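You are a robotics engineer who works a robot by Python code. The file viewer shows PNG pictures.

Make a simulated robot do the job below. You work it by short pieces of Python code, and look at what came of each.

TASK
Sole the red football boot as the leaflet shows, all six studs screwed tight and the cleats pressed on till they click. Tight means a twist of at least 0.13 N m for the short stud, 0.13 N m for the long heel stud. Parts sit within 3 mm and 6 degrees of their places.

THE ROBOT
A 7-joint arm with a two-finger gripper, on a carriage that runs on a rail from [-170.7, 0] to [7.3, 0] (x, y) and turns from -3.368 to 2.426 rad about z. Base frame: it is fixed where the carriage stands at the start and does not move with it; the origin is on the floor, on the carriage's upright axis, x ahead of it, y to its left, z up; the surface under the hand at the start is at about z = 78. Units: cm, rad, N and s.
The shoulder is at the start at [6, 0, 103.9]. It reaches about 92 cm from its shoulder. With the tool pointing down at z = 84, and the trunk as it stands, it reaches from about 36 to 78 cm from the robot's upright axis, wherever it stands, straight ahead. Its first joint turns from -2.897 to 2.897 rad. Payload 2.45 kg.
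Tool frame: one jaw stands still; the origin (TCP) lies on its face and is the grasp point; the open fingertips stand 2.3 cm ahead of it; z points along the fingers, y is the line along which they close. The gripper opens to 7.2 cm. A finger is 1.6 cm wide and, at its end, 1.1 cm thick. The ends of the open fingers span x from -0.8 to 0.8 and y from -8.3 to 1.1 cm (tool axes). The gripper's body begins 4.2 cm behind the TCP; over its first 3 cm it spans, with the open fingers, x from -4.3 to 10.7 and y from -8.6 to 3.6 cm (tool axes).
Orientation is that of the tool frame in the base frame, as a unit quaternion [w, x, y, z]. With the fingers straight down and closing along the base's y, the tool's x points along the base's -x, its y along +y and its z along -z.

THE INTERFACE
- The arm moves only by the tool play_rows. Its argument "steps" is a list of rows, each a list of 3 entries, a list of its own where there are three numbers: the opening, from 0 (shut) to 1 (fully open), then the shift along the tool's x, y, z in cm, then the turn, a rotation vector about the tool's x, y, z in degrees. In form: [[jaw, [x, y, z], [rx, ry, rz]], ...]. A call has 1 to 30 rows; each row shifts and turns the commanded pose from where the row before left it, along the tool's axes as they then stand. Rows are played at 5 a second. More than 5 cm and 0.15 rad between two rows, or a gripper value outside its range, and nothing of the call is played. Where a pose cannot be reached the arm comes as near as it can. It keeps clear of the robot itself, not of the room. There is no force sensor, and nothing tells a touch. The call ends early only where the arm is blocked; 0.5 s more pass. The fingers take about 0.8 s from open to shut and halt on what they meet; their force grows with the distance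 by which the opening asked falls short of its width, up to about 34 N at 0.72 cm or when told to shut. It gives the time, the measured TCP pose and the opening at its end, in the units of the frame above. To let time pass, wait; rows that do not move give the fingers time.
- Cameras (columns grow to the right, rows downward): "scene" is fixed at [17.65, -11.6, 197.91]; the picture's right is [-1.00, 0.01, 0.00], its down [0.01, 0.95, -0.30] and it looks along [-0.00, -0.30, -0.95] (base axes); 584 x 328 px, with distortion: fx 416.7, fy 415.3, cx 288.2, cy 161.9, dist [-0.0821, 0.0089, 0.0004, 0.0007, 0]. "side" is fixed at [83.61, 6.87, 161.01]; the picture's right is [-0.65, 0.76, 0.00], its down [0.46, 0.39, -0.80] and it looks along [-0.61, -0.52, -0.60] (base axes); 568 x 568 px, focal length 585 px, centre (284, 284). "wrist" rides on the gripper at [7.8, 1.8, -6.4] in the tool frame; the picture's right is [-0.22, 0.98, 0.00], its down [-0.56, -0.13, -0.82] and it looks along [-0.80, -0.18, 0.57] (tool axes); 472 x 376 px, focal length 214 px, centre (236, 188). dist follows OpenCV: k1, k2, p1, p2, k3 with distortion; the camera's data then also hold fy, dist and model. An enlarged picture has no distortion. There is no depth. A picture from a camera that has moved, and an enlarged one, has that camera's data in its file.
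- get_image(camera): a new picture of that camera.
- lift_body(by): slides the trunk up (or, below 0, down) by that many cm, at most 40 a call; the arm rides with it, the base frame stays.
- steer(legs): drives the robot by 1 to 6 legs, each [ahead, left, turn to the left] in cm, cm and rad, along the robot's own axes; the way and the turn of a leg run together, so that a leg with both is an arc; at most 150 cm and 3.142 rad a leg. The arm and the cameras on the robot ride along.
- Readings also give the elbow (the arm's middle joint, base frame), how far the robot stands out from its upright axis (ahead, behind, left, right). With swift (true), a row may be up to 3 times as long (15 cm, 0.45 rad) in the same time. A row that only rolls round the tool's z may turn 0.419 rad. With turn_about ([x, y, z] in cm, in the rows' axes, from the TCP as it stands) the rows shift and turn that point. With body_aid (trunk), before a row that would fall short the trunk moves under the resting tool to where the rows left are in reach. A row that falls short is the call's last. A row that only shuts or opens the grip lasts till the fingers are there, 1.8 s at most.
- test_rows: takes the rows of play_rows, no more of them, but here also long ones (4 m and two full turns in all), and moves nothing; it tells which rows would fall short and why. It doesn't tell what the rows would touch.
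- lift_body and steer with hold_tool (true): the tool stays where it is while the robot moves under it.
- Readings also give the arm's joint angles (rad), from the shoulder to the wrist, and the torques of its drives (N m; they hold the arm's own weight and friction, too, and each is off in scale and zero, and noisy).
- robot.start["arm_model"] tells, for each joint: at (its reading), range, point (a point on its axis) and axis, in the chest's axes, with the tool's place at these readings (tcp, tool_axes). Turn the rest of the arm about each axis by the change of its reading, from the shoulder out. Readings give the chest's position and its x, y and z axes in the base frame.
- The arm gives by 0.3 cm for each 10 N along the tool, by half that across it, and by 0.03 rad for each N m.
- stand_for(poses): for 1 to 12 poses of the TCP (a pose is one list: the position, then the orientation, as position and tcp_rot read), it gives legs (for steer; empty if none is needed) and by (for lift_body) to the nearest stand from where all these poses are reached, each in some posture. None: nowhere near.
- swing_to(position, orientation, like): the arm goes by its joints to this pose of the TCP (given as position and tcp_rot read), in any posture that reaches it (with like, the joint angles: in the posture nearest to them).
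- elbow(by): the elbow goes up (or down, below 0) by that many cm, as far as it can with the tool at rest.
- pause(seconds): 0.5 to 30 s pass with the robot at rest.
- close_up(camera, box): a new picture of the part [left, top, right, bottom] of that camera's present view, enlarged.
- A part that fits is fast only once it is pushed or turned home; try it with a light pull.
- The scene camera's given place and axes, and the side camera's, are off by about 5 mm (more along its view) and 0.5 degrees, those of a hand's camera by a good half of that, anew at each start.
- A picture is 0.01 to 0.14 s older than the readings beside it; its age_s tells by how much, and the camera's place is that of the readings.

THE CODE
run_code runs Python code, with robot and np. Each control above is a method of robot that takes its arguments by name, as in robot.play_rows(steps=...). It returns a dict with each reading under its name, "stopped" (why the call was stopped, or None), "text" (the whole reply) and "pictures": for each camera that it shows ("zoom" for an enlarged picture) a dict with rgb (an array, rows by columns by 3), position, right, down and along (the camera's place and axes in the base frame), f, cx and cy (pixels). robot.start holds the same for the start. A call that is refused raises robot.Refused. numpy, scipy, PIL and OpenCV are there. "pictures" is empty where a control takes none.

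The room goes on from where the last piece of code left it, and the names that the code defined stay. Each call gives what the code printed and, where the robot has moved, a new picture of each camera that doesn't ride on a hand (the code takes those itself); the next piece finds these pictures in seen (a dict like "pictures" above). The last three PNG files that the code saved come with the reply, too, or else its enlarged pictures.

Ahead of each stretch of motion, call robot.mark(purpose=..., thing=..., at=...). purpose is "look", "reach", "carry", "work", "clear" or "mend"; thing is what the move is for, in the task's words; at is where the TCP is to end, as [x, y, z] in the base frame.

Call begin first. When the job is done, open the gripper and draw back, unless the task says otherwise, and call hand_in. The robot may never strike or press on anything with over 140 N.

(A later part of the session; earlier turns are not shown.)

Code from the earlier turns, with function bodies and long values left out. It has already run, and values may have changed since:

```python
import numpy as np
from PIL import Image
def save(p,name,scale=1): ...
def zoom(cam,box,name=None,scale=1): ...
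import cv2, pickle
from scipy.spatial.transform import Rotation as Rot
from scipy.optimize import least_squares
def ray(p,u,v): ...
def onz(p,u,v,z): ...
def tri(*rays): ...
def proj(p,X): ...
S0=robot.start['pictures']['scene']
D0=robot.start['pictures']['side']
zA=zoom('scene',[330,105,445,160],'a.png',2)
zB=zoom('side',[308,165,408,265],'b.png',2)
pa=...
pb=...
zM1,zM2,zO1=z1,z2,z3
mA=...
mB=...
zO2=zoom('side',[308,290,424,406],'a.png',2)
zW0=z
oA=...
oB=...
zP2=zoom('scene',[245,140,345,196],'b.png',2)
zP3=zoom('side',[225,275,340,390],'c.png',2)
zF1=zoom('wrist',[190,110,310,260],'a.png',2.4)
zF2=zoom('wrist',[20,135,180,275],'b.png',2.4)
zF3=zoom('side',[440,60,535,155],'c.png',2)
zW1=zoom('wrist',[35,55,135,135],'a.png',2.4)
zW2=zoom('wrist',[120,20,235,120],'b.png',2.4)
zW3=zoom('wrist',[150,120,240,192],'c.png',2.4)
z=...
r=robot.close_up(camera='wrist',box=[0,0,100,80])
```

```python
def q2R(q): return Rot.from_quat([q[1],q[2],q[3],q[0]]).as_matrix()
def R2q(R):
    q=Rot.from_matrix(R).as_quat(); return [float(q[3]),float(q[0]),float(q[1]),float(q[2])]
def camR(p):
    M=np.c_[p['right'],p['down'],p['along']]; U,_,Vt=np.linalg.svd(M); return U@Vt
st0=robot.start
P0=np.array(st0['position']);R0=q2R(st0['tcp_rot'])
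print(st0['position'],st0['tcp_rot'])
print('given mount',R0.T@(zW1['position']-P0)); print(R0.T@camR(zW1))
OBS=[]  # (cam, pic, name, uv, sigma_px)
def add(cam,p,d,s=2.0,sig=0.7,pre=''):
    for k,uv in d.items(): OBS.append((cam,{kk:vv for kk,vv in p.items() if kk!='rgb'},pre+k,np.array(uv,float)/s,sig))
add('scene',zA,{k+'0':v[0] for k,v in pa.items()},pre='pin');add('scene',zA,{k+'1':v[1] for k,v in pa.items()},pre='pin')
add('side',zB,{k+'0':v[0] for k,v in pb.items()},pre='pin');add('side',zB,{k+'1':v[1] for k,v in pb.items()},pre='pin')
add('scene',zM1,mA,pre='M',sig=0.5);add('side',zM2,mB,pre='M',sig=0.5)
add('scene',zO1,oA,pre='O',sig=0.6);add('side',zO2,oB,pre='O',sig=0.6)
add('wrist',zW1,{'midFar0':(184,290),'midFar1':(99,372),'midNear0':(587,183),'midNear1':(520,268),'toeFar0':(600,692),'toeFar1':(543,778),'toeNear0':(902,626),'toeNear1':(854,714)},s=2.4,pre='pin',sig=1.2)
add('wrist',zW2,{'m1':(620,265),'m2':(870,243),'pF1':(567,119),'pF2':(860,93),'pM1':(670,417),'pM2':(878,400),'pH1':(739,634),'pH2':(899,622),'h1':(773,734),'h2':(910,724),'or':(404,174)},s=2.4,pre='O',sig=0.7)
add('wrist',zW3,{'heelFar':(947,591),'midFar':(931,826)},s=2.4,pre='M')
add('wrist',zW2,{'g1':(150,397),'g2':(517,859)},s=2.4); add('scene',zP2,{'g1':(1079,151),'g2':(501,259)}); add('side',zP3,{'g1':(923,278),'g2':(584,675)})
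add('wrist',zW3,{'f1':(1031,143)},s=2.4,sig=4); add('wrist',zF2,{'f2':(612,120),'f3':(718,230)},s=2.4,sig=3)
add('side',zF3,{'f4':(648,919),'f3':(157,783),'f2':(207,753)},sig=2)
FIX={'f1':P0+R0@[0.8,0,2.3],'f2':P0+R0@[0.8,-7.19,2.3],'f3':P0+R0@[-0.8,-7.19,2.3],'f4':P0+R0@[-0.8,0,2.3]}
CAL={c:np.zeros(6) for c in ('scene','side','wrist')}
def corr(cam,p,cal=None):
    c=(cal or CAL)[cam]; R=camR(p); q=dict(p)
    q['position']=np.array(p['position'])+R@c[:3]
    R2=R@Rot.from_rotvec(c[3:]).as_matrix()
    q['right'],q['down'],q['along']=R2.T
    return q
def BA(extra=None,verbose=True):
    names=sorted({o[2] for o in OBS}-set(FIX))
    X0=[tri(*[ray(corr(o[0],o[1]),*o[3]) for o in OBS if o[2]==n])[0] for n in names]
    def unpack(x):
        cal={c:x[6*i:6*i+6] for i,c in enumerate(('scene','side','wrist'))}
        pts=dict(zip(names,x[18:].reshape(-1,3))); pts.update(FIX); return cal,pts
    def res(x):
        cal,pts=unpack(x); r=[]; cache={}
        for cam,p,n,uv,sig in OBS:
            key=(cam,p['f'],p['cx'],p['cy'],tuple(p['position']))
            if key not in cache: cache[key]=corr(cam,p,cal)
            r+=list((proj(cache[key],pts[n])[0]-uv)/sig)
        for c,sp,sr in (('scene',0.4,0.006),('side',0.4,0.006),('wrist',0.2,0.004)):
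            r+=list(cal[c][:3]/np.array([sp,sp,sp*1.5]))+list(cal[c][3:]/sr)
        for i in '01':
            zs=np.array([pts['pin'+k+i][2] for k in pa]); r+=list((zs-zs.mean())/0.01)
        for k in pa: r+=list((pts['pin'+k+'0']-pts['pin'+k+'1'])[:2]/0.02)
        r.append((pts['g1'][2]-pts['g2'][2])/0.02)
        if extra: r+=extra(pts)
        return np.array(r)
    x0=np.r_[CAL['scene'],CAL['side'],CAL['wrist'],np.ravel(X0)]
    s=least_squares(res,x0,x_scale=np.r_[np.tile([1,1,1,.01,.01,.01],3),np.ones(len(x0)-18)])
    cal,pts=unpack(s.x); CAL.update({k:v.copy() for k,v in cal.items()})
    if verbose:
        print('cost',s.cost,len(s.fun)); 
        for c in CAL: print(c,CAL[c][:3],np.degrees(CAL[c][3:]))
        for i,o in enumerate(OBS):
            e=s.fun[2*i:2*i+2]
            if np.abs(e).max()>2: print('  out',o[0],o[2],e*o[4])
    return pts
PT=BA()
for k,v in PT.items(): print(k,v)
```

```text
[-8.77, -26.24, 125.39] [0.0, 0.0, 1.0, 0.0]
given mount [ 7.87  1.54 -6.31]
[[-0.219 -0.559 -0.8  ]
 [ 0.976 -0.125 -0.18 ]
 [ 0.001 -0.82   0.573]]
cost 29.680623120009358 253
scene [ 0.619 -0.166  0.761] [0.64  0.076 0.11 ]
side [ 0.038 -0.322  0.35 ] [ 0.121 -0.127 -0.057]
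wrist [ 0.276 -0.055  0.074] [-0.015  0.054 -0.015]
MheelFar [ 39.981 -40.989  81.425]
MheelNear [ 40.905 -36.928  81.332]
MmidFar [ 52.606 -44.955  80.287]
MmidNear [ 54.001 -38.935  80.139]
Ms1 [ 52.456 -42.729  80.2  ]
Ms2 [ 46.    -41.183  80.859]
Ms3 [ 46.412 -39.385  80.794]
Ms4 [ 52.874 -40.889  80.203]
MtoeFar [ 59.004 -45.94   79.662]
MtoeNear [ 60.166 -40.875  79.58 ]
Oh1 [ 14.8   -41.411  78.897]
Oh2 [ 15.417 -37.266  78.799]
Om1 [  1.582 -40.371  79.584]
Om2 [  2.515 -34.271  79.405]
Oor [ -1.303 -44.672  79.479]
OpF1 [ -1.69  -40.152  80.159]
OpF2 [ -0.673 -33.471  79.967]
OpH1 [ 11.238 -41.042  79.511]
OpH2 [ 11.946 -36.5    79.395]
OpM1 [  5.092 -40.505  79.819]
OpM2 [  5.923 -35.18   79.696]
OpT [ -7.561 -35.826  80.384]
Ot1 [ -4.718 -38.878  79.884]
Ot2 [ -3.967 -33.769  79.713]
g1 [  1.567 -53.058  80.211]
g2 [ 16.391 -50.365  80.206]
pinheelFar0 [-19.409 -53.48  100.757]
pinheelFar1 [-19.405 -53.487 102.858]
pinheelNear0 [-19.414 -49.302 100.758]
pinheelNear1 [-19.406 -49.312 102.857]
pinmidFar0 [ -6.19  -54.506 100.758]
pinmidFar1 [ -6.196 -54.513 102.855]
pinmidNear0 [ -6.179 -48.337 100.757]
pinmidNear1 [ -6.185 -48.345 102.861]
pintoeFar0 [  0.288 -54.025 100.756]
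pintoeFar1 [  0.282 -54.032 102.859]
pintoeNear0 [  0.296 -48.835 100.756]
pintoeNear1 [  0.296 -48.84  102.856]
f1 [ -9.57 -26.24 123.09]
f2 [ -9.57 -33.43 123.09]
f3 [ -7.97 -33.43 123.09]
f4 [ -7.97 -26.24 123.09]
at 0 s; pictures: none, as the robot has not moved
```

```python
from scipy import ndimage as ndi
HOLES={'heelFar':(0,-2.085),'heelNear':(0,2.085),'midFar':(13.22,-3.085),'midNear':(13.22,3.085),'toeFar':(19.70,-2.595),'toeNear':(19.70,2.595)}
def kabsch(A,B):
    A=np.array(A,float);B=np.array(B,float);a=A.mean(0);b=B.mean(0)
    U,S,Vt=np.linalg.svd((B-b).T@(A-a));D=np.diag([1,1,np.sign(np.linalg.det(U@Vt))]);R=U@D@Vt
    return R,b-R@a,np.linalg.norm((A@R.T+b-R@a)-B,axis=1)
H3=np.array([[*HOLES[k],0] for k in HOLES])
RB,tB,e=kabsch(H3,[PT['pin'+k+'0'] for k in HOLES]); print('boot',tB,Rot.from_matrix(RB).as_euler('zyx',degrees=True),e)
RM,tM,e=kabsch(H3,[PT['M'+k] for k in HOLES]); print('mid',tM,Rot.from_matrix(RM).as_euler('ZYX',degrees=True),e)
RO,tO,e=kabsch(H3,[PT['O'+k] for k in ['h2','h1','m2','m1','t2','t1']]); print('out',tO,Rot.from_matrix(RO).as_euler('ZYX',degrees=True),e)
for k in ['s1','s2','s3','s4']: print(k,RM.T@(PT['M'+k]-tM))
for k in ['pH1','pH2','pM1','pM2','pF1','pF2','pT']: print(k,RO.T@(PT['O'+k]-tO))
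def rect(cam,p,R,t,xr,yr,res=0.025):
    xs=np.arange(xr[0],xr[1],res)+res/2; ys=np.arange(yr[0],yr[1],res)+res/2
    G=np.stack(np.meshgrid(xs,ys),-1).reshape(-1,2); X=np.c_[G,np.zeros(len(G))]@R.T+t
    uv=proj(corr(cam,p),X).reshape(len(ys),len(xs),2).astype('float32')-0.5
    return cv2.remap(p['rgb'],uv[...,0],uv[...,1],cv2.INTER_CUBIC),xs,ys
im,xs,ys=rect('scene',zM1,RM,tM,(-5,27),(-6,6)); im2,_,_=rect('side',zM2,RM,tM,(-5,27),(-6,6)); im3,_,_=rect('scene',zO1,RO,tO,(-5,27),(-6,6))
Image.fromarray(np.vstack([im,im2,np.clip(im3*2.0,0,255).astype('uint8')])).save('a.png')
g=im.astype(float).mean(2); th=g[240,200]-12; m=g>th
lab,n=ndi.label(m); m=lab==lab[240,200]; mf=ndi.binary_fill_holes(m)
for x in np.arange(-3,25,1.0):
    i=np.argmin(abs(xs-x)); yy=ys[mf[:,i]]; print(x,np.round([yy.min(),yy.max(),yy.max()-yy.min()],2) if len(yy) else '')
print('cog',(m*xs).sum()/m.sum(),(mf*xs).sum()/mf.sum(),m.sum()*0.025**2, xs[mf.any(0)][[0,-1]])
lab,n=ndi.label(mf&~m)
for i in range(1,n+1):
    a=lab==i
    if a.sum()>50: print((a*xs).sum()/a.sum(),(a.T*ys).sum()/a.sum(),2*np.sqrt(a.sum()/np.pi)*0.025)
```

```text
boot [-19.408 -51.393 100.758] [-0.111  0.004 -0.001] [0.004 0.012 0.005 0.005 0.001 0.002]
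mid [ 40.464 -38.963  81.38 ] [-13.082   5.103  -1.204] [0.017 0.028 0.02  0.019 0.024 0.009]
out [ 15.103 -39.336  78.85 ] [171.21   -2.771   1.682] [0.014 0.024 0.009 0.008 0.022 0.023]
s1 [12.588 -0.952 -0.08 ]
s2 [ 5.917 -0.91  -0.014]
s3 [ 5.917  0.936 -0.04 ]
s4 [12.579  0.934 -0.039]
pH1 [3.587 2.289 0.422]
pH2 [ 3.576 -2.308  0.441]
pM1 [9.751 2.698 0.419]
pM2 [ 9.737 -2.693  0.455]
pF1 [16.516  3.386  0.412]
pF2 [16.522 -3.375  0.418]
pT [22.981  0.006  0.423]
-3.0 [-1.89  1.94  3.83]
-2.0 [-2.89  2.91  5.8 ]
-1.0 [-3.36  3.41  6.78]
0.0 [-3.51  3.56  7.08]
1.0 [-3.54  3.59  7.13]
2.0 [-3.56  3.59  7.15]
3.0 [-3.54  3.59  7.13]
4.0 [-3.54  3.59  7.13]
5.0 [-3.56  3.59  7.15]
6.0 [-3.59  3.64  7.23]
7.0 [-3.61  3.66  7.28]
8.0 [-3.71  3.76  7.48]
9.0 [-3.86  3.89  7.75]
10.0 [-4.06  4.09  8.15]
11.0 [-4.26  4.31  8.58]
12.0 [-4.44  4.49  8.93]
13.0 [-4.61  4.66  9.28]
14.0 [-4.76  4.79  9.55]
15.0 [-4.81  4.86  9.68]
16.0 [-4.79  4.81  9.6 ]
17.0 [-4.66  4.71  9.38]
18.0 [-4.49  4.54  9.03]
19.0 [-4.29  4.34  8.63]
20.0 [-4.04  4.09  8.13]
21.0 [-3.74  3.79  7.53]
22.0 [-3.34  3.41  6.75]
23.0 [-2.69  2.74  5.43]
24.0 [-1.61  1.64  3.25]
cog 10.679365594895255 10.869748477798428 171.98937500000002 [-3.612 24.538]
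13.215303308823787 -3.0669577205881935 0.6579524642479542
19.69682971014528 -2.573007246376763 0.6627726932618989
-0.04164338919918483 -2.0748836126628865 0.6537056082073482
16.40586361764585 0.019077186390161024 3.931859025604969
2.944246483454052 0.01947007886828601 3.1284554056972116
21.790533822035506 0.022661126433530066 2.3413867717231884
9.223292738859856 0.015107058369225487 4.059911536143632
-0.04173649906883102 2.10775139664816 0.6537056082073482
19.69388586956557 2.606884057971137 0.6627726932618989
13.218188073394753 3.106077981651505 0.6585569223122743
at 0 s; pictures: a.png
```

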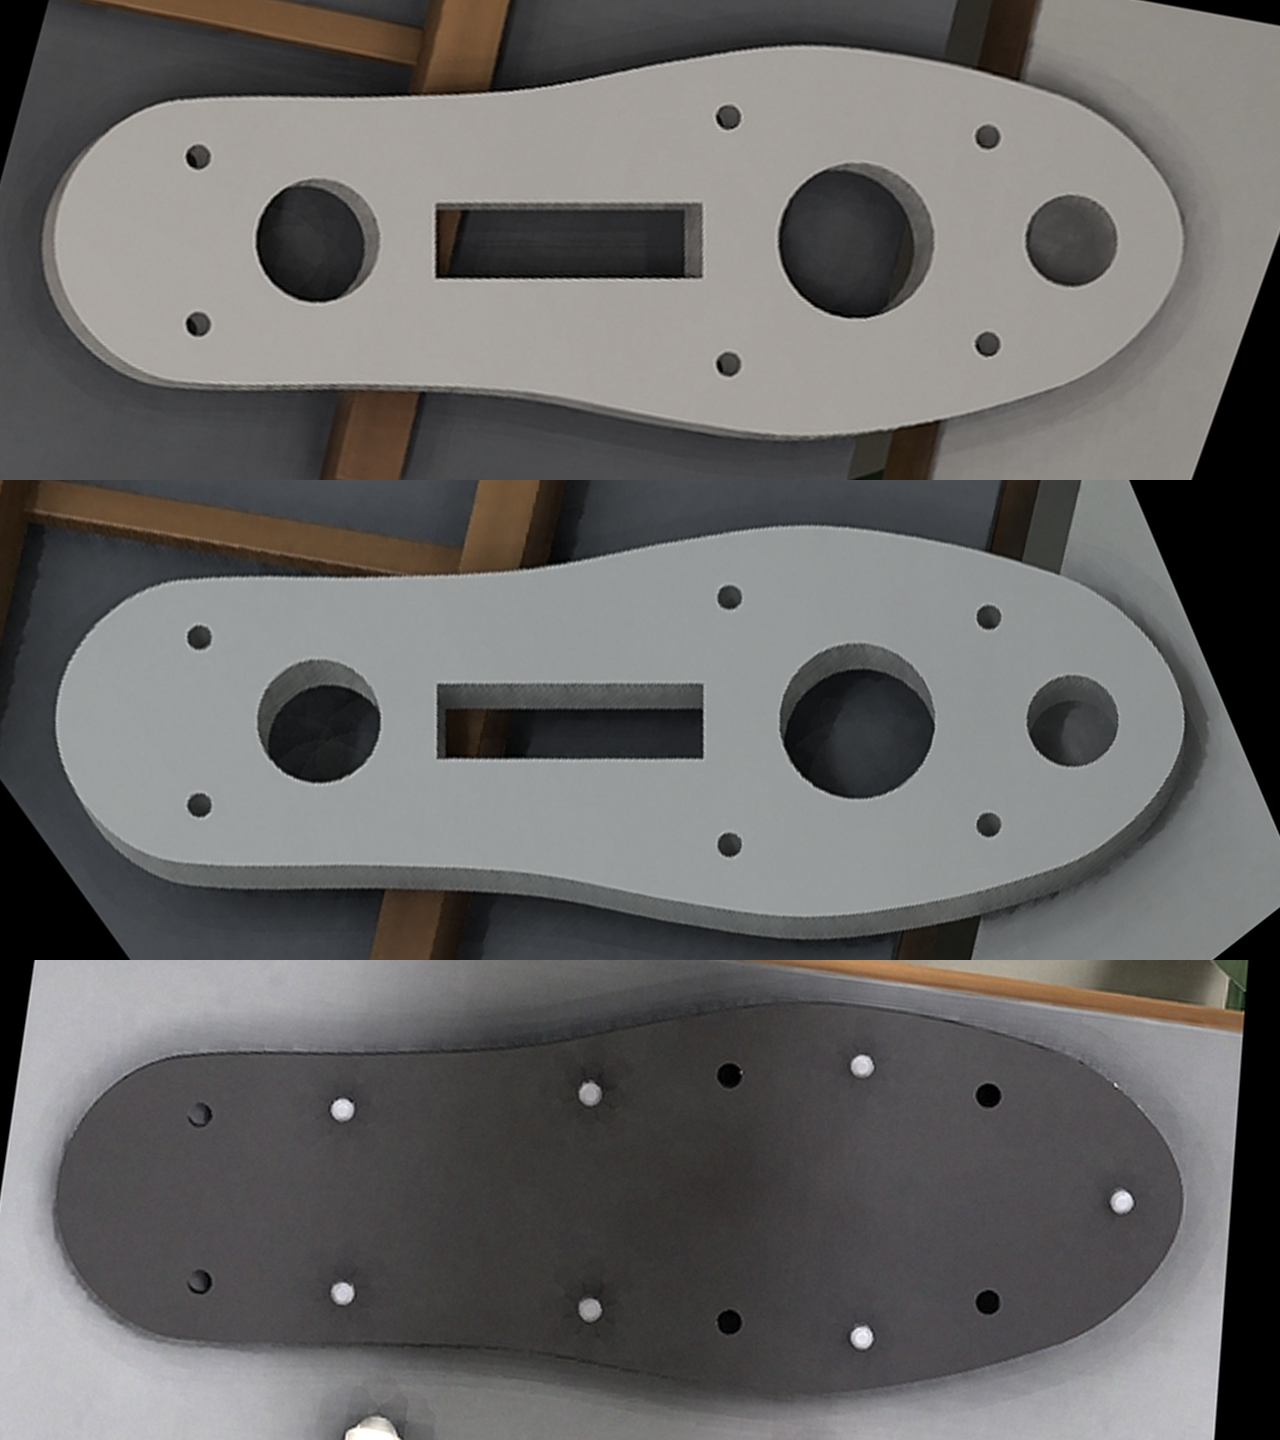

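```python
def onplane(p,u,v,n,d):
    o,r=ray(p,u,v); n=np.array(n,float); return o+r*(d-n@o)/(n@r)
c=corr('wrist',zF2)
for uv in [(614,122),(716,230),(497,783),(330,712),(600,530),(470,420)]:
    print(R0.T@(onplane(c,uv[0]/2.4,uv[1]/2.4,[0,1,0],P0[1]-7.19)-P0))
c=corr('wrist',zF1)
for uv in [(458,128),(497,122),(560,118),(590,145),(615,210),(628,300),(630,360),(660,490),(690,800),(450,715)]:
    print('fixed',R0.T@(onplane(c,uv[0]/2.4,uv[1]/2.4,[1,0,0],P0[0]-0.8)-P0))
AM=robot.start['arm_model']; Q0=np.array(AM['at']); RNG=np.array(AM['range']); AP=np.array(AM['point']); AX=np.array(AM['axis']); AX/=np.linalg.norm(AX,axis=1)[:,None]
CH=np.array([0,0,103.9])
def fk(q,ch=None):
    ch=CH if ch is None else ch
    R=np.eye(3);t=np.zeros(3);pts=[];axs=[]
    for i in range(7):
        pts.append(R@AP[i]+t+ch);axs.append(R@AX[i])
        Ri=Rot.from_rotvec(AX[i]*(q[i]-Q0[i])).as_matrix(); t=R@(AP[i]-Ri@AP[i])+t; R=R@Ri
    return R@np.array(AM['tcp'])+t+ch,R@np.array(AM['tool_axes']).T,np.array(pts),np.array(axs)
def jac(q):
    p,R,pts,axs=fk(q); return np.vstack([np.cross(axs,p-pts).T,axs.T])
def ik(p,R,q,it=30):
    q=np.array(q,float)
    for _ in range(it):
        pp,RR,_,_=fk(q); e=np.r_[(p-pp)/30,Rot.from_matrix(R@RR.T).as_rotvec()]
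        if np.linalg.norm(e)<1e-5: break
        J=jac(q);J[:3]/=30; dq=J.T@np.linalg.solve(J@J.T+1e-4*np.eye(6),e); q+=dq*min(1,0.3/np.abs(dq).max())
    return q
def Rdown(psi):
    return Rot.from_euler('z',psi,degrees=True).as_matrix()@np.diag([-1.,1,-1])
def ikpath(q,p1,R1,n=30,psi_via=None):
    p0,R0_,_,_=fk(q); w=Rot.from_matrix(R0_.T@R1).as_rotvec()
    for s in np.linspace(0,1,n)[1:]:
        q=ik(p0+(p1-p0)*s,R0_@Rot.from_rotvec(w*s).as_matrix(),q)
    return q
for psi in (-103,-13,77):
    q=ikpath(Q0,np.array([54,-42,82.]),Rdown(psi)); print(psi,q,fk(q)[2][3])
    q=ikpath(q,np.array([-5,-51.4,103.]),Rdown(psi+13)); print('  ',q,fk(q)[2][3])
```

```text
[ 0.784 -7.19   2.251]
[-0.643 -7.19   2.181]
[-0.62  -7.19  -3.086]
[ 0.815 -7.19  -3.058]
[-0.655 -7.19  -1.   ]
[ 0.806 -7.19  -0.819]
fixed [0.8   0.032 2.287]
fixed [0.8   0.366 2.276]
fixed [0.8   0.894 2.189]
fixed [0.8   1.124 1.803]
fixed [0.8  1.28 1.03]
fixed [0.8   1.319 0.099]
fixed [ 0.8    1.297 -0.458]
fixed [ 0.8    1.419 -1.569]
fixed [ 0.8    1.423 -3.641]
fixed [ 0.8    0.045 -3.   ]
-103 [ 0.335  1.23  -0.798  1.248  0.578  1.205  0.214] [ 42.073 -15.461 114.945]
   [ 1.25   0.668 -0.82   1.657  0.2    1.247 -1.012] [ 11.924 -26.697 134.141]
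-13 [ 0.375  1.195 -0.7    1.248  0.495  1.147 -1.289] [ 41.234 -16.52  116.066]
   [ 1.307  0.635 -0.72   1.657  0.139  1.212 -2.512] [ 10.457 -26.132 134.877]
77 [ 0.431  1.157 -0.573  1.249  0.379  1.082 -2.767] [ 40.068 -17.956 117.288]
   [ 1.39   0.598 -0.583  1.657  0.055  1.175 -3.991] [  8.519 -25.458 135.647]
at 0 s; pictures: none, as the robot has not moved
```

```python
def RR(psi,tilt=(0,0)):
    return Rot.from_rotvec(np.radians([tilt[0],tilt[1],0])).as_matrix()@Rdown(psi)
def unRR(R,near=0):
    z=R[:,2]; ax=np.cross([0,0,-1],z); a=np.arctan2(np.linalg.norm(ax),-z[2]); t=ax/(np.linalg.norm(ax)+1e-12)*a
    Rz=Rot.from_rotvec(-t).as_matrix()@R; psi=np.degrees(np.arctan2(-Rz[0,1],Rz[1,1])); psi+=360*np.round((near-psi)/360)
    return psi,np.degrees(t[:2])
class St: pass
G=St(); G.p=P0.copy(); G.psi=0.; G.tilt=np.zeros(2); G.jaw=1.0; G.last=robot.start; G.log=[]
def W(p,psi=None,tilt=None,r=3.0): return dict(p=np.array(p,float),psi=psi,tilt=tilt,r=r)
def plan(wps,v=4.0,w=0.14,ease=(1.5,2.0),about=np.zeros(3),start=None):
    # wps give the place of the tool point 'about'
    p0,psi0,t0=start if start is not None else (G.p,G.psi,G.tilt)
    about=np.array(about,float)
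    V=[np.r_[p0+RR(psi0,t0)@about,psi0,t0]];rs=[0]
    for a in wps:
        V.append(np.r_[a['p'],V[-1][3] if a['psi'] is None else a['psi'],V[-1][4:] if a['tilt'] is None else a['tilt']]);rs.append(a['r'])
    V=np.array(V);D=[V[0]]
    for i in range(1,len(V)):
        if i<len(V)-1 and rs[i]>0:
            l0=np.linalg.norm(V[i,:3]-V[i-1,:3])+1e-9;l1=np.linalg.norm(V[i+1,:3]-V[i,:3])+1e-9
            a=V[i]+(V[i-1]-V[i])*min(0.5,rs[i]/l0);b=V[i]+(V[i+1]-V[i])*min(0.5,rs[i]/l1)
            D+=list(np.linspace(D[-1],a,40)[1:])
            D+=[(1-s)**2*a+2*s*(1-s)*V[i]+s*s*b for s in np.linspace(0,1,20)[1:]]
        else: D+=list(np.linspace(D[-1],V[i],40)[1:])
    D=np.array(D);Rs=np.array([RR(d[3],d[4:]) for d in D]);P=D[:,:3]-Rs@about
    dw=Rot.from_matrix(np.einsum('nji,njk->nik',Rs[:-1],Rs[1:])).as_rotvec()
    pure=np.abs(dw[:,:2]).max()<1e-6 and w>0.15
    ds=np.maximum(np.linalg.norm(np.diff(P,axis=0),axis=1)/v,np.linalg.norm(dw,axis=1)/w)+1e-9
    S=np.r_[0,np.cumsum(ds)];L=S[-1]
    n=max(1,int(np.ceil(L+(ease[0]+ease[1])/2*min(1,L/2))))
    tt=np.linspace(0,n,n*50+1);vel=np.minimum(1,np.minimum((tt+1e-3)/max(ease[0],1e-3),(n-tt+1e-3)/max(ease[1],1e-3)))
    c=np.r_[0,np.cumsum(vel[1:]+vel[:-1])];c=c/c[-1]*L
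    out=[]
    for k in range(1,n+1):
        d=np.array([np.interp(c[k*50],S,D[:,j]) for j in range(6)]); out.append((d[:3]-RR(d[3],d[4:])@about,d[3],d[4:]))
    return out
def torows(poses,jaws):
    p=G.p;R=RR(G.psi,G.tilt);rows=[]
    for (p1,psi,t),j in zip(poses,jaws):
        R1=RR(psi,t);rows.append([float(np.clip(j,0,1)),[float(x) for x in R.T@(p1-p)],[float(x) for x in np.degrees(Rot.from_matrix(R.T@R1).as_rotvec())]]);p,R=p1,R1
    return rows
def report(r):
    p=np.array(r['position']);R=q2R(r['tcp_rot']);e=Rot.from_matrix(R@RR(G.psi,G.tilt).T).as_rotvec()
    print('t',r['t'],'pos',p,'err',np.round(p-G.p,2),'rot err',np.round(np.degrees(e),2),'w',r['width'],'stopped',r['stopped'])
    print('   q',r['joint angles'],'tq',r['joint torques'],'elbow',r['elbow'],'chest',r['chest position'])
def play(poses,jaws=None,quiet=False,**kw):
    if jaws is None: jaws=[G.jaw]*len(poses)
    for i in range(0,len(poses),30):
        ps=poses[i:i+30];js=jaws[i:i+30]
        r=robot.play_rows(steps=torows(ps,js),**kw)
        G.p,G.psi,G.tilt=np.array(ps[-1][0]),ps[-1][1],np.array(ps[-1][2]);G.jaw=js[-1];G.last=r
        G.log.append((G.p.copy(),G.psi,G.tilt.copy(),{k:v for k,v in r.items() if k!='pictures'}))
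        if r['stopped'] or 'short' in r['text']:
            print('!!',r['text']);report(r);raise RuntimeError('stopped')
    if not quiet: report(r)
    return r
def jawseq(n,width,at=0.0):
    if width is None: return [G.jaw]*n
    k=int(at*n); return [G.jaw]*k+[width/7.2]*(n-k)
def go(wps,width=None,at=0.0,test=False,quiet=False,**kw):
    ps=plan(wps,**kw); js=jawseq(len(ps),width,at)
    if test:
        sub=ps if len(ps)<=30 else [ps[int(i)] for i in np.linspace(0,len(ps)-1,30)]
        print(len(ps),robot.test_rows(steps=torows(sub,[G.jaw]*len(sub)))['text']); return ps
    return play(ps,js,quiet=quiet)
def here(): return (G.p.copy(),G.psi,G.tilt.copy())
def grip(width,quiet=False): return play([here()],[width/7.2],quiet=quiet)
def mark(purpose,thing,at): robot.mark(purpose=purpose,thing=thing,at=[round(float(x),2) for x in at])
# tool axes in the sole's frame for the bridge grip
RSG=Rdown(-90)
Rg=RM@RSG; psi,tl=unRR(Rg,-103); print(psi,tl)
pg=tM+RM@[14.9,0,2.3-0.85]; pre=pg+RM@[0,0,3.5]
print(pg,pre)
wps=[W([30,-38,108],-65,tl*0.6,r=25),W(pre+[0,0,4],psi,tl,r=4),W(pre,psi,tl)]
ps=go(wps,test=True)
mark('reach','midsole',pg)
r=go(wps,width=3.0,at=0.4)
print(r['text']); print(r['pictures'].keys())
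w=robot.get_image(camera='wrist')['pictures']['wrist']; save(w,'a.png',2.4)
print(q2R(r['tcp_rot']).T@(w['position']-r['position']), q2R(r['tcp_rot']).T@camR(w))
```

```text
-103.02844657797179 [-0.019  5.242]
[ 55.053 -42.322  81.499] [ 55.372 -42.321  84.984]
22 every row is in reach
t 4.8 pos [ 55.43 -42.4   84.86] err [ 0.06 -0.08 -0.12] rot err [0.09 0.38 0.02] w 3.01 stopped None
   q [0.379, 1.216, -0.735, 1.086, 0.309, 1.353, 0.351] tq [0.41, -29.83, -5.73, -6.76, -0.15, -0.09, 0.04] elbow [41.62, -16.79, 115.4] chest [0.01, -0.03, 103.92]
t: 4.8
position: [55.43, -42.4, 84.86]
tcp_rot: [-0.031, 0.782, 0.622, -0.038]
width: 3.01
joint angles: [0.379, 1.216, -0.735, 1.086, 0.309, 1.353, 0.351]
joint torques: [0.41, -29.83, -5.73, -6.76, -0.15, -0.09, 0.04]
elbow: [41.62, -16.79, 115.4]
joints allow a turn about the tool's z of: [3.665, -4.014]
trunk travel left (down, up): [-52.2, 6.8]
robot x, y, heading: [0.01, 0.02, 0.003]
stands out: [63.3, 191.7, 21.8, 47.6]
chest position: [0.01, -0.03, 103.92]
chest axes: [[1.0, 0.0, -0.0001], [0.0, 1.0, 0.0001], [0.0001, -0.0001, 1.0]]
dict_keys([])
[ 7.588  1.89  -6.721] [[-0.218 -0.56  -0.8  ]
 [ 0.976 -0.129 -0.176]
 [-0.004 -0.819  0.574]]
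at 5 s; pictures: scene, side, a.png
```

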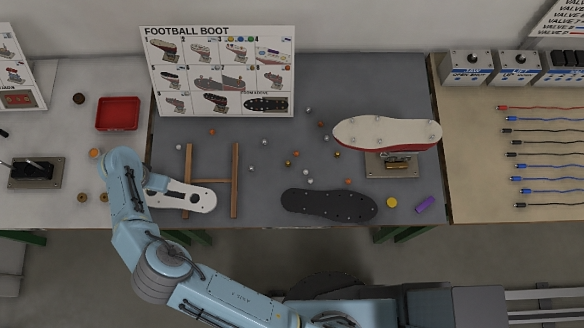

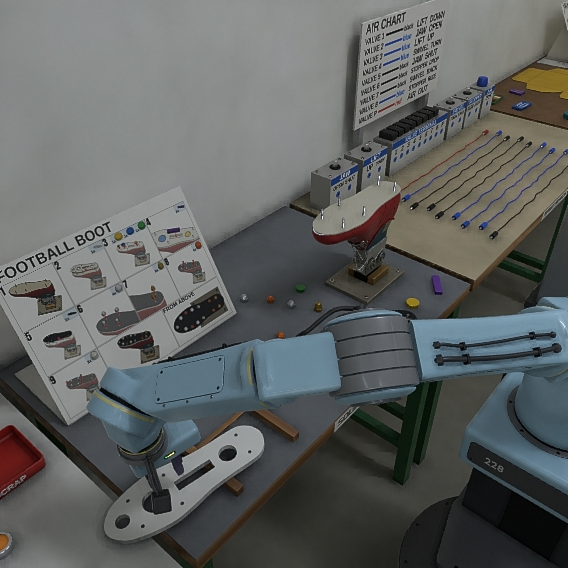

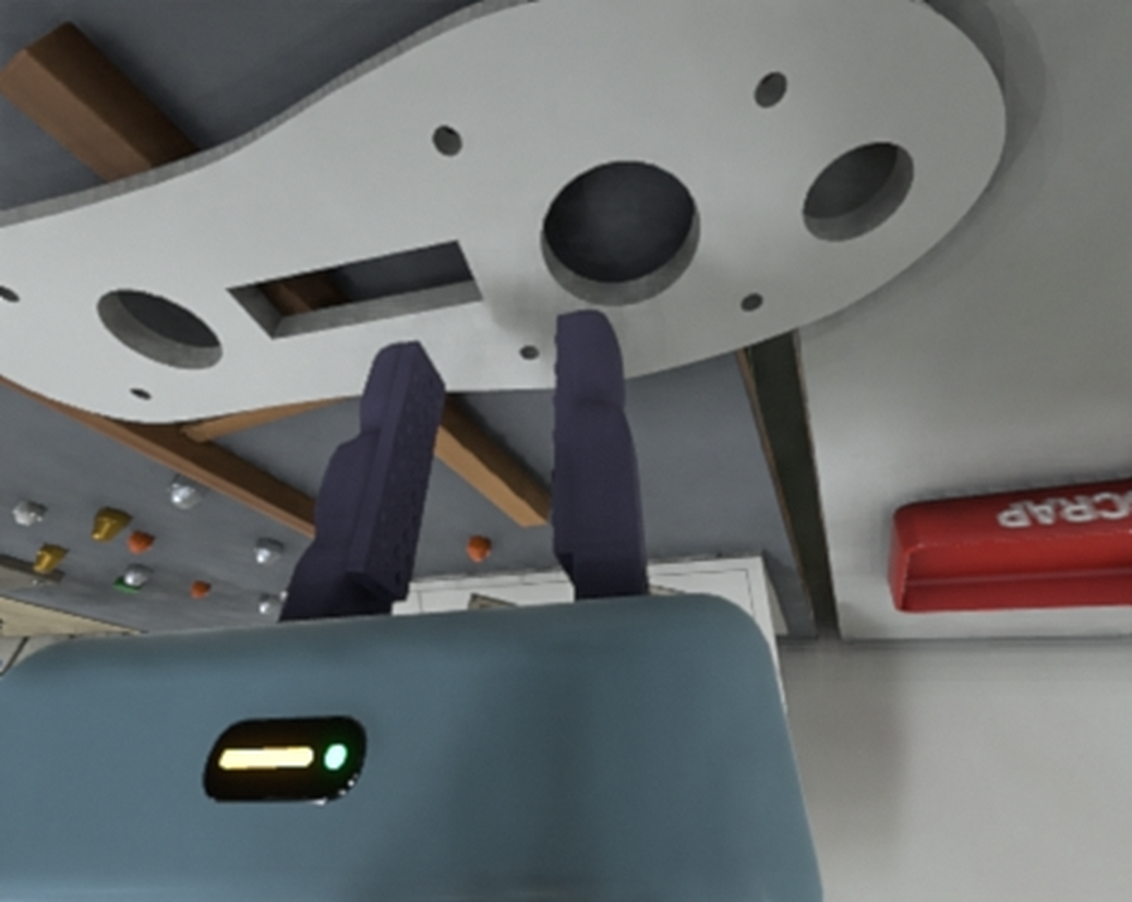

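```python
MOUNT0=(np.array([7.8,1.8,-6.4]), R0.T@camR(zW1))
def tcp(r=None):
    r=r or G.last; return np.array(r['position'],float),q2R(r['tcp_rot'])
CAL['wrist']=np.zeros(6)
def mount(c=None):
    c=CAL['wrist'] if c is None else c
    return MOUNT0[0]+c[:3],MOUNT0[1]@Rot.from_rotvec(c[3:]).as_matrix()
def corr(cam,p,cal=None,T=None):
    cal=cal or CAL; q=dict(p)
    if cam=='wrist':
        tp,tR=T if T is not None else p['T']; mp,mR=mount(cal['wrist']); q['position']=tp+tR@mp; R2=tR@mR
    else:
        c=cal[cam]; R=camR(p); q['position']=np.array(p['position'])+R@c[:3]; R2=R@Rot.from_rotvec(c[3:]).as_matrix()
    q['right'],q['down'],q['along']=R2.T
    return q
for z in (zW0,zW1,zW2,zW3,zF1,zF2): z['T']=(P0,R0); z['vid']=0
for o in OBS:
    if o[0]=='wrist': o[1]['T']=(P0,R0); o[1]['vid']=0
FULL={'scene':{k:v for k,v in S0.items() if k!='rgb'},'side':{k:v for k,v in D0.items() if k!='rgb'},'wrist':{k:v for k,v in w.items() if k!='rgb'}}
SIZE={'scene':(584,328),'side':(568,568),'wrist':(472,376)}
def full(cam):
    p=dict(FULL[cam]); p['T']=tcp(); return corr(cam,p)
def zoom(cam,box,name=None,scale=1):
    p=robot.close_up(camera=cam,box=[float(b) for b in box])['pictures']['zoom']; p['T']=tcp(); p['vid']=len(G.log); p['cam']=cam
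    if name: save(p,name,scale)
    return p
def wfull(name='a.png',s=2.4):
    p=robot.get_image(camera='wrist')['pictures']['wrist']; p['T']=tcp(); p['vid']=len(G.log); p['cam']='wrist'
    if name: save(p,name,s)
    return p
def zoomat(cam,X,margin=6,name=None,scale=1):
    uv=proj(full(cam),X); Wd,Hd=SIZE[cam]; c=(uv.max(0)+uv.min(0))/2; h=(uv.max(0)-uv.min(0))/2+margin
    k=max(h[0]/Wd,h[1]/Hd,1/12); k=min(k,0.5); h=np.array([Wd,Hd])*k
    c=np.clip(c,h,np.array([Wd,Hd])-h)
    return zoom(cam,np.round([max(0,c[0]-h[0]),max(0,c[1]-h[1]),min(Wd,c[0]+h[0]),min(Hd,c[1]+h[1])]),name,scale)
def circle(c,r,n=40,a0=0,a1=360):
    a=np.radians(np.linspace(a0,a1,n,endpoint=(a1-a0<360))); 
    return np.array(c,float)+r*np.c_[np.cos(a),np.sin(a),0*a], np.c_[np.cos(a),np.sin(a),0*a]
def edges(p,c,X,N,srch=8,pol=0,chan=None,minG=1.5,T=None):
    # X model points, N 3D outward normals (in the surface); returns found uv, image normals, strength
    uv=proj(c,X); 
    if T is None: T=np.cross(N,[0,0,1.])
    t=proj(c,X+0.01*T)-uv; n=np.c_[t[:,1],-t[:,0]]; n/=np.linalg.norm(n,axis=1)[:,None]+1e-12
    n*=np.sign(((proj(c,X+0.01*N)-uv)*n).sum(1))[:,None]
    im=p['rgb'].astype('float32'); 
    g=im.mean(2) if chan is None else (im@np.array(chan,'float32') if not isinstance(chan,str) else im)
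    g=cv2.GaussianBlur(g,(0,0),0.8)
    s=np.arange(-srch,srch+0.01,0.25); tt=np.c_[-n[:,1],n[:,0]]
    prof=0
    for d in (-1,0,1):
        U=(uv[:,None]+s[None,:,None]*n[:,None]+d*tt[:,None]-0.5).astype('float32')
        prof=prof+cv2.remap(g,U[...,0],U[...,1],cv2.INTER_CUBIC,borderMode=cv2.BORDER_REPLICATE)/3
    gr=np.gradient(ndi.gaussian_filter1d(prof,2,axis=1,mode='nearest'),0.25,axis=1)
    if gr.ndim==3: gr=np.linalg.norm(gr,axis=2)/np.sqrt(3)
    else: gr=np.abs(gr) if pol==0 else gr*pol
    gw=gr*(1-0.3*(s/srch)**2)
    k=np.clip(gw.argmax(1),1,len(s)-2); i=np.arange(len(k)); a,b,cc=gr[i,k-1],gr[i,k],gr[i,k+1]
    off=s[k]+0.25*np.clip((a-cc)/(2*(a-2*b+cc)-1e-9),-1,1)
    ok=(b>minG)&(k>1)&(k<len(s)-2)&(uv[:,0]>2)&(uv[:,1]>2)&(uv[:,0]<im.shape[1]-2)&(uv[:,1]<im.shape[0]-2)
    return uv+off[:,None]*n,n,ok
def fitcirc(p,c,C,R,r,srch=(14,6,3),pol=0,chan=None,freer=True,arc=(0,360),minG=1.5):
    # circle in the plane z=0 of frame R about C; returns centre, radius, rms px, count
    x=np.array([0,0,r],float)
    def mod(x):
        X,N=circle([x[0],x[1],0],x[2] if freer else r,48,*arc); return X@R.T+C,N@R.T
    for s in srch:
        X,N=mod(x); e,n,ok=edges(p,c,X,N,s,pol,chan,minG,T=np.cross(N,R[:,2]))
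        if ok.sum()<8: return None
        f=lambda x:np.r_[((proj(c,mod(x)[0])-e)*n).sum(1)[ok],(x[2]-r)*5]
        so=least_squares(f,x,loss='cauchy',f_scale=max(0.5,s/8)); x=so.x
    return C+R@[x[0],x[1],0],x[2],float(np.median(np.abs(so.fun))),int(ok.sum())
def draw(p,c,curves,name=None,s=2,col=(255,0,255),gain=1.0):
    im=cv2.resize(np.clip(p['rgb']*gain,0,255).astype('uint8'),None,fx=s,fy=s,interpolation=cv2.INTER_CUBIC)
    for X in curves:
        for u in proj(c,X)*s: 
            if np.all(np.abs(u)<1e4): cv2.circle(im,(int((u[0]-.5)*16),int((u[1]-.5)*16)),16,col,-1,cv2.LINE_AA,4)
    if name: Image.fromarray(im).save(name)
    return im
def sheet(ims,name,cols=3,wd=480):
    ims=[cv2.resize(i,(wd,int(i.shape[0]*wd/i.shape[1])),interpolation=cv2.INTER_AREA) for i in ims]; h=max(i.shape[0] for i in ims)
    out=np.zeros((h*((len(ims)+cols-1)//cols),wd*cols,3),'uint8')
    for k,i in enumerate(ims): out[k//cols*h:k//cols*h+i.shape[0],k%cols*wd:k%cols*wd+wd]=i
    Image.fromarray(out).save(name)
MH={k:(np.array([*v,0]),0.3) for k,v in HOLES.items()}
MH.update({'yel':(np.array([2.96,0,0]),1.54),'blu':(np.array([16.41,0,0]),1.94),'grn':(np.array([21.8,0,0]),1.145)})
def holes(cam,R,t,feat,keys=None,pol=1,srch=(25,8,3),show='b.png',gain=1.0,minG=1.5):
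    out={};ims=[]
    for k in keys or feat:
        C=t+R@feat[k][0];r=feat[k][1];X=circle([0,0,0],r+0.2)[0]@R.T+C
        uv=proj(full(cam),C)[0]
        if not(2<uv[0]<SIZE[cam][0]-2 and 2<uv[1]<SIZE[cam][1]-2): continue
        p=zoomat(cam,X);c=corr(cam,p);f=fitcirc(p,c,C,R,r,srch,pol,minG=minG)
        if f is None: print(k,'none');ims.append(draw(p,c,[],s=1,gain=gain));continue
        print(cam,k,R.T@(f[0]-C),round(f[1],3),round(f[2],2),f[3]); out[k]=(p,proj(c,f[0])[0],f)
        ims.append(draw(p,c,[circle([0,0,0],f[1],24)[0]@R.T+f[0]],s=1,gain=gain))
    if show and ims: sheet(ims,show)
    return out
hw=holes('wrist',RM,tM,MH)
```

```text
wrist heelFar [0.113 0.301 0.   ] 0.301 0.05 48
wrist heelNear [ 0.115  0.294 -0.   ] 0.303 0.19 26
wrist midFar [0.052 0.378 0.   ] 0.301 0.06 48
midNear none
wrist toeFar [-0.047  0.413  0.   ] 0.302 0.07 48
toeNear none
wrist yel [0.135 0.305 0.   ] 1.532 0.18 48
wrist blu [ 0.004  0.356 -0.   ] 1.915 0.25 48
wrist grn [-0.097  0.378  0.   ] 1.126 0.19 48
at 5 s; pictures: b.png
```

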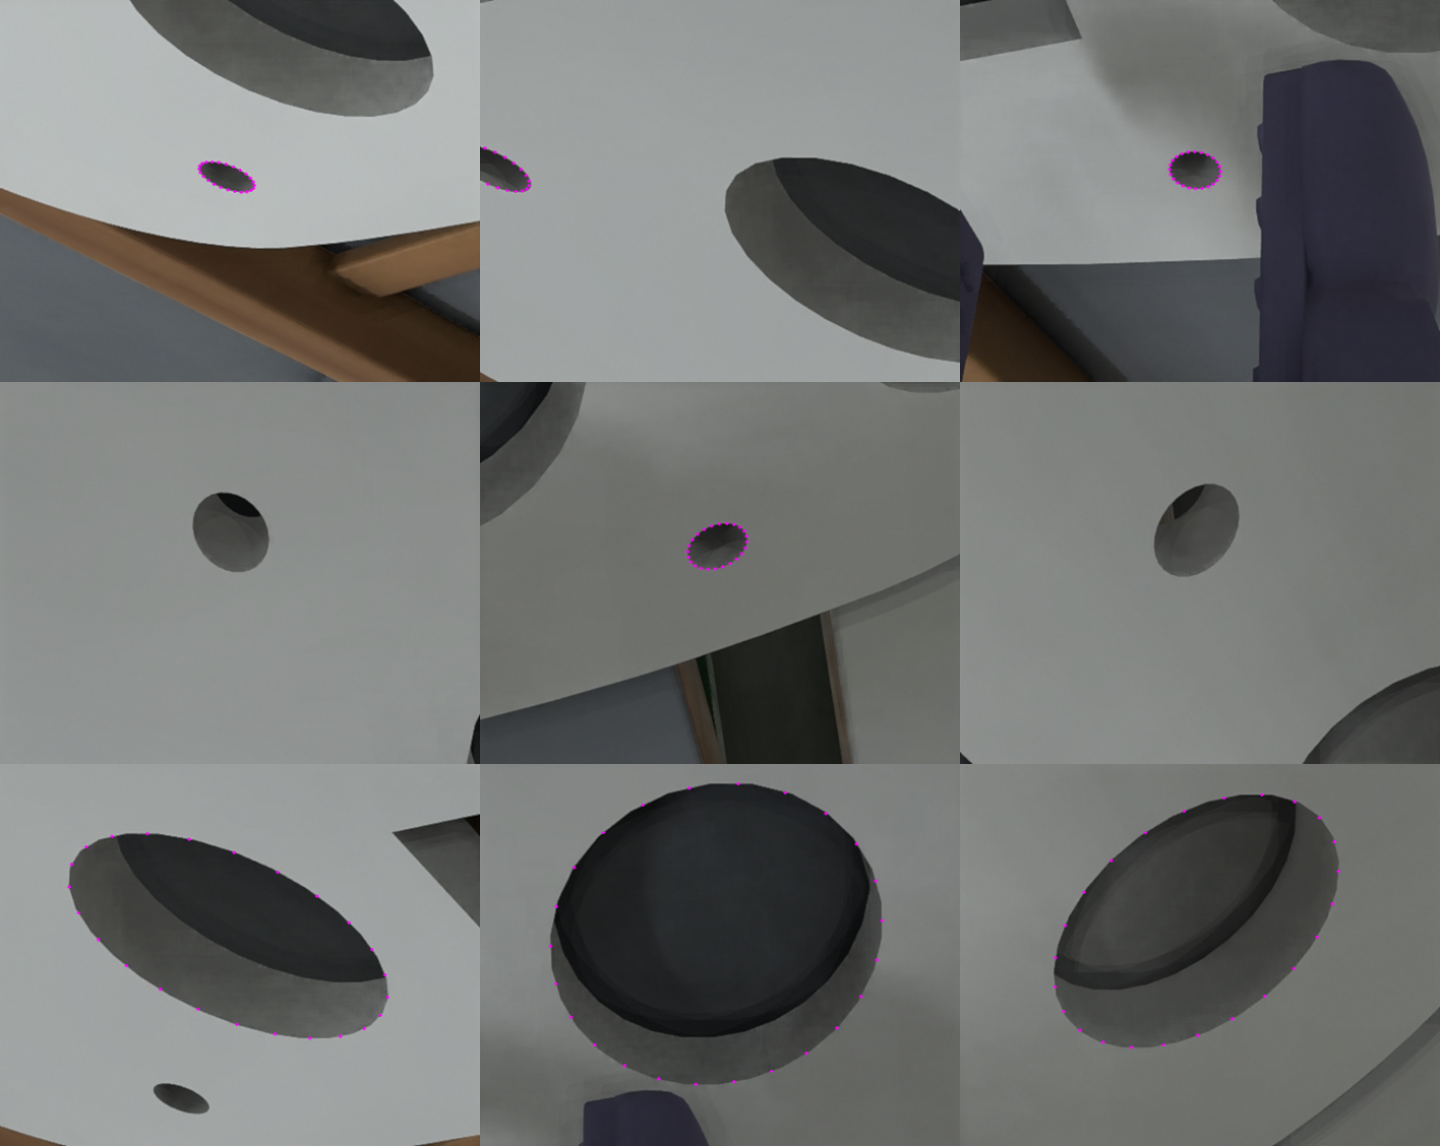

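```python
def pnp(obs,R,t,prior=None,verbose=True):
    # obs: list of (cam dict, model point, uv, sigma)
    def res(x):
        R1=Rot.from_rotvec(x[3:]).as_matrix()@R
        r=np.concatenate([(proj(c,t+x[:3]+R1@X)[0]-uv)/s for c,X,uv,s in obs])
        return r if prior is None else np.r_[r,x/prior]
    s=least_squares(res,np.zeros(6),x_scale=[1,1,1,.02,.02,.02],loss='soft_l1')
    if verbose: print('pnp res',np.round(s.fun,1))
    return Rot.from_rotvec(s.x[3:]).as_matrix()@R,t+s.x[:3]
Rw,tw=pnp([(corr('wrist',v[0]),MH[k][0],v[1],1) for k,v in hw.items() if k.endswith('Far') or k=='heelNear'],RM,tM,prior=np.array([1,1,1,.02,.02,.02]))
hw=holes('wrist',Rw,tw,MH,show=None)
def meta(p): return {k:v for k,v in p.items() if k!='rgb'}
OBS=[o for o in OBS if not(o[2][0]=='M' and o[2][1]!='s' and o[0]!='wrist')]
for cam,p in (('scene',zM1),('side',zM2)):
    c=corr(cam,p)
    for k,(X,r) in MH.items():
        f=fitcirc(p,c,tM+RM@X,RM,r,(5,3,2),1); print(cam,k,RM.T@(f[0]-tM)-X,np.round(f[1:],3))
        OBS.append((cam,meta(p),'M'+k,proj(c,f[0])[0],0.3))
for k,v in hw.items(): OBS.append(('wrist',meta(v[0]),'M'+k,v[1],0.6 if k!='heelNear' else 2))
TOOLPTS={'f1':[0.77,0,2.3],'f2':[0.77,-7.19,2.3],'f3':[-0.77,-7.19,2.3],'f4':[-0.77,0,2.3]}
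VIEW={}
from scipy.sparse import lil_matrix
EXTRA=[]
def BA(verbose=True):
    names=sorted({o[2] for o in OBS}-set(TOOLPTS)); vids=sorted({o[1]['vid'] for o in OBS if o[0]=='wrist'})
    Ts={o[1]['vid']:o[1]['T'] for o in OBS if o[0]=='wrist'}
    X0=[PT[n] if n in PT else tri(*[ray(corr(o[0],o[1]),*o[3]) for o in OBS if o[2]==n])[0] for n in names]
    nv=len(vids); ix={n:i for i,n in enumerate(names)}
    groups={}
    for i,o in enumerate(OBS): groups.setdefault((o[0],o[1]['vid'] if o[0]=='wrist' else -1),[]).append(i)
    UV=np.array([[(o[3][0]-o[1]['cx'])/o[1]['f'],(o[3][1]-o[1]['cy'])/o[1]['f']] for o in OBS]); WG=np.array([o[1]['f']/o[4] for o in OBS])
    def unpack(x):
        cal={c:x[6*i:6*i+6] for i,c in enumerate(('scene','side','wrist'))}
        vw={v:(Ts[v][0]+x[18+6*i:21+6*i],Rot.from_rotvec(x[21+6*i:24+6*i]).as_matrix()@Ts[v][1]) for i,v in enumerate(vids)}
        pts=dict(zip(names,x[18+6*nv:].reshape(-1,3)))
        for k,v in TOOLPTS.items(): pts[k]=vw[0][0]+vw[0][1]@v
        return cal,vw,pts
    def res(x):
        cal,vw,pts=unpack(x); E=np.zeros((len(OBS),2))
        for (cam,v),ids in groups.items():
            c=corr(cam,OBS[ids[0]][1],cal,vw.get(v)); X=np.array([pts[OBS[i][2]] for i in ids])-c['position']
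            z=X@c['along']; E[ids]=np.c_[X@c['right']/z,X@c['down']/z]-UV[ids]
        r=list((E*WG[:,None]).ravel())
        for c,sp,sr in (('scene',0.4,0.006),('side',0.4,0.006),('wrist',0.2,0.005)):
            r+=list(cal[c][:3]/np.array([sp,sp,sp*1.5]))+list(cal[c][3:]/sr)
        r+=list((x[18:18+6*nv].reshape(-1,6)/np.array([.05,.05,.05,.002,.002,.002])).ravel())
        for i in '01':
            zs=np.array([pts['pin'+k+i][2] for k in pa]); r+=list((zs-zs.mean())/0.01)
        for k in pa: r+=list((pts['pin'+k+'0']-pts['pin'+k+'1'])[:2]/0.02)
        r.append((pts['g1'][2]-pts['g2'][2])/0.02)
        for f in EXTRA: r+=list(f(pts))
        return np.array(r)
    x0=np.r_[CAL['scene'],CAL['side'],CAL['wrist'],np.zeros(6*nv),np.ravel(X0)]
    s=least_squares(res,x0,x_scale=np.r_[np.tile([1,1,1,.01,.01,.01],3+nv),np.ones(3*len(names))],loss='soft_l1',f_scale=2,max_nfev=30)
    cal,vw,pts=unpack(s.x); CAL.update({k:v.copy() for k,v in cal.items()}); VIEW.update(vw); PT.update({k:v.copy() for k,v in pts.items()})
    if verbose:
        sd=np.sqrt(np.diag(np.linalg.inv(s.jac.T@s.jac)))
        print('cost',s.cost,len(s.fun))
        for i,c in enumerate(CAL): print(c,CAL[c][:3],np.degrees(CAL[c][3:]),'sd',sd[6*i:6*i+3],np.degrees(sd[6*i+3:6*i+6]))
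        for i,v in enumerate(vids): print(' view',v,s.x[18+6*i:21+6*i],np.degrees(s.x[21+6*i:24+6*i]))
        for i,o in enumerate(OBS):
            e=s.fun[2*i:2*i+2]
            if np.abs(e).max()>2.5: print('  out',o[0],o[1].get('vid'),o[2],e*o[4])
BA()
def frames():
    global RB,tB
    RB,tB,e=kabsch(H3,[PT['pin'+k+'0'] for k in HOLES]); print('boot',tB,Rot.from_matrix(RB).as_euler('ZYX',degrees=True),e)
frames()
RM,tM,e=kabsch(H3,[PT['M'+k] for k in HOLES]); print('mid',tM,Rot.from_matrix(RM).as_euler('ZYX',degrees=True),e)
for k in list(MH)+['s1','s2','s3','s4']: print(k,RM.T@(PT['M'+k]-tM))
print(PT['g1'],PT['Oh1'])
Tp,TR=VIEW[len(G.log)]
print('tcp in sole',RM.T@(Tp-tM),np.degrees(Rot.from_matrix(RM.T@TR@RSG.T).as_rotvec()))
```

```text
pnp res [-1.2 -0.4  0.5  0.5 -0.1 -0.4  0.3  0.2  0.1  0.2 -0.1  0.   0.3 -0. ]
wrist heelFar [ 0.01  -0.009  0.   ] 0.302 0.12 48
wrist heelNear [ 0.008 -0.007 -0.   ] 0.302 0.05 29
wrist midFar [-0.    -0.006 -0.   ] 0.305 0.06 48
wrist midNear [-0.011  0.004 -0.   ] 0.307 0.09 48
wrist toeFar [-0.003  0.002  0.   ] 0.307 0.05 48
wrist toeNear [-0.013  0.002  0.   ] 0.308 0.09 48
wrist yel [ 0.022 -0.003 -0.   ] 1.539 0.2 48
wrist blu [-0.008  0.     0.   ] 1.944 0.21 48
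wrist grn [-0.011  0.004 -0.   ] 1.148 0.14 48
scene heelFar [-0.04   0.011 -0.   ] [ 0.3    0.029 48.   ]
scene heelNear [-0.039  0.023 -0.   ] [ 0.3    0.027 48.   ]
scene midFar [-0.007  0.02  -0.   ] [ 0.303  0.027 48.   ]
scene midNear [-0.003  0.023  0.   ] [ 0.299  0.023 48.   ]
scene toeFar [-0.005  0.024  0.   ] [ 0.3    0.038 48.   ]
scene toeNear [-0.006  0.014 -0.   ] [ 0.302  0.022 48.   ]
scene yel [-0.011  0.017  0.   ] [ 1.543  0.051 48.   ]
scene blu [-0.003  0.02   0.   ] [ 1.942  0.054 48.   ]
scene grn [-0.011  0.02  -0.   ] [ 1.143  0.027 48.   ]
side heelFar [-0.012  0.025  0.   ] [ 0.295  0.028 48.   ]
side heelNear [-0.011  0.047  0.   ] [ 0.291  0.035 48.   ]
side midFar [0.022 0.021 0.   ] [ 0.296  0.048 48.   ]
side midNear [0.022 0.037 0.   ] [ 0.295  0.04  48.   ]
side toeFar [0.023 0.028 0.   ] [ 0.298  0.021 48.   ]
side toeNear [ 0.021  0.026 -0.   ] [ 0.297  0.035 48.   ]
side yel [ 0.015  0.032 -0.   ] [ 1.538  0.049 48.   ]
side blu [0.023 0.026 0.   ] [ 1.94   0.069 48.   ]
side grn [ 0.017  0.026 -0.   ] [ 1.141  0.042 48.   ]
cost 28.527565245195376 295
scene [ 0.417 -0.169  0.6  ] [ 0.566  0.178 -0.027] sd [0.175 0.187 0.152] [0.102 0.084 0.086]
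side [ 0.089 -0.154  0.147] [ 0.117 -0.129 -0.245] sd [0.192 0.137 0.123] [0.076 0.107 0.058]
wrist [-0.013  0.018  0.098] [0.151 0.131 0.029] sd [0.05  0.049 0.046] [0.11  0.106 0.11 ]
 view 0 [-0.001  0.014 -0.023] [-0.006  0.016  0.049]
 view 1 [ 0.009 -0.01   0.025] [-0.005 -0.01  -0.03 ]
boot [-19.443 -51.416 100.631] [0.053 0.006 0.012] [0.043 0.057 0.016 0.019 0.033 0.035]
mid [ 40.519 -38.785  81.11 ] [-12.972   5.225  -1.187] [0.055 0.055 0.022 0.023 0.036 0.035]
heelFar [-0.053 -2.099 -0.   ]
heelNear [-0.053  2.098 -0.002]
midFar [13.239 -3.097  0.002]
midNear [13.238  3.1    0.004]
toeFar [19.735 -2.6   -0.001]
toeNear [19.735  2.598 -0.002]
yel [ 2.943 -0.    -0.001]
blu [16.437  0.     0.003]
grn [21.836 -0.002 -0.003]
s1 [12.589 -0.964 -0.044]
s2 [ 5.902 -0.921  0.025]
s3 [5.902 0.929 0.001]
s4 [12.579  0.927  0.   ]
[  1.512 -53.004  79.994] [ 14.76  -41.291  78.693]
tcp in sole [14.946 -0.29   5.153] [-0.005  0.257 -0.113]
at 5 s; pictures: 056_zoom.png, 057_zoom.png, 058_zoom.png
```

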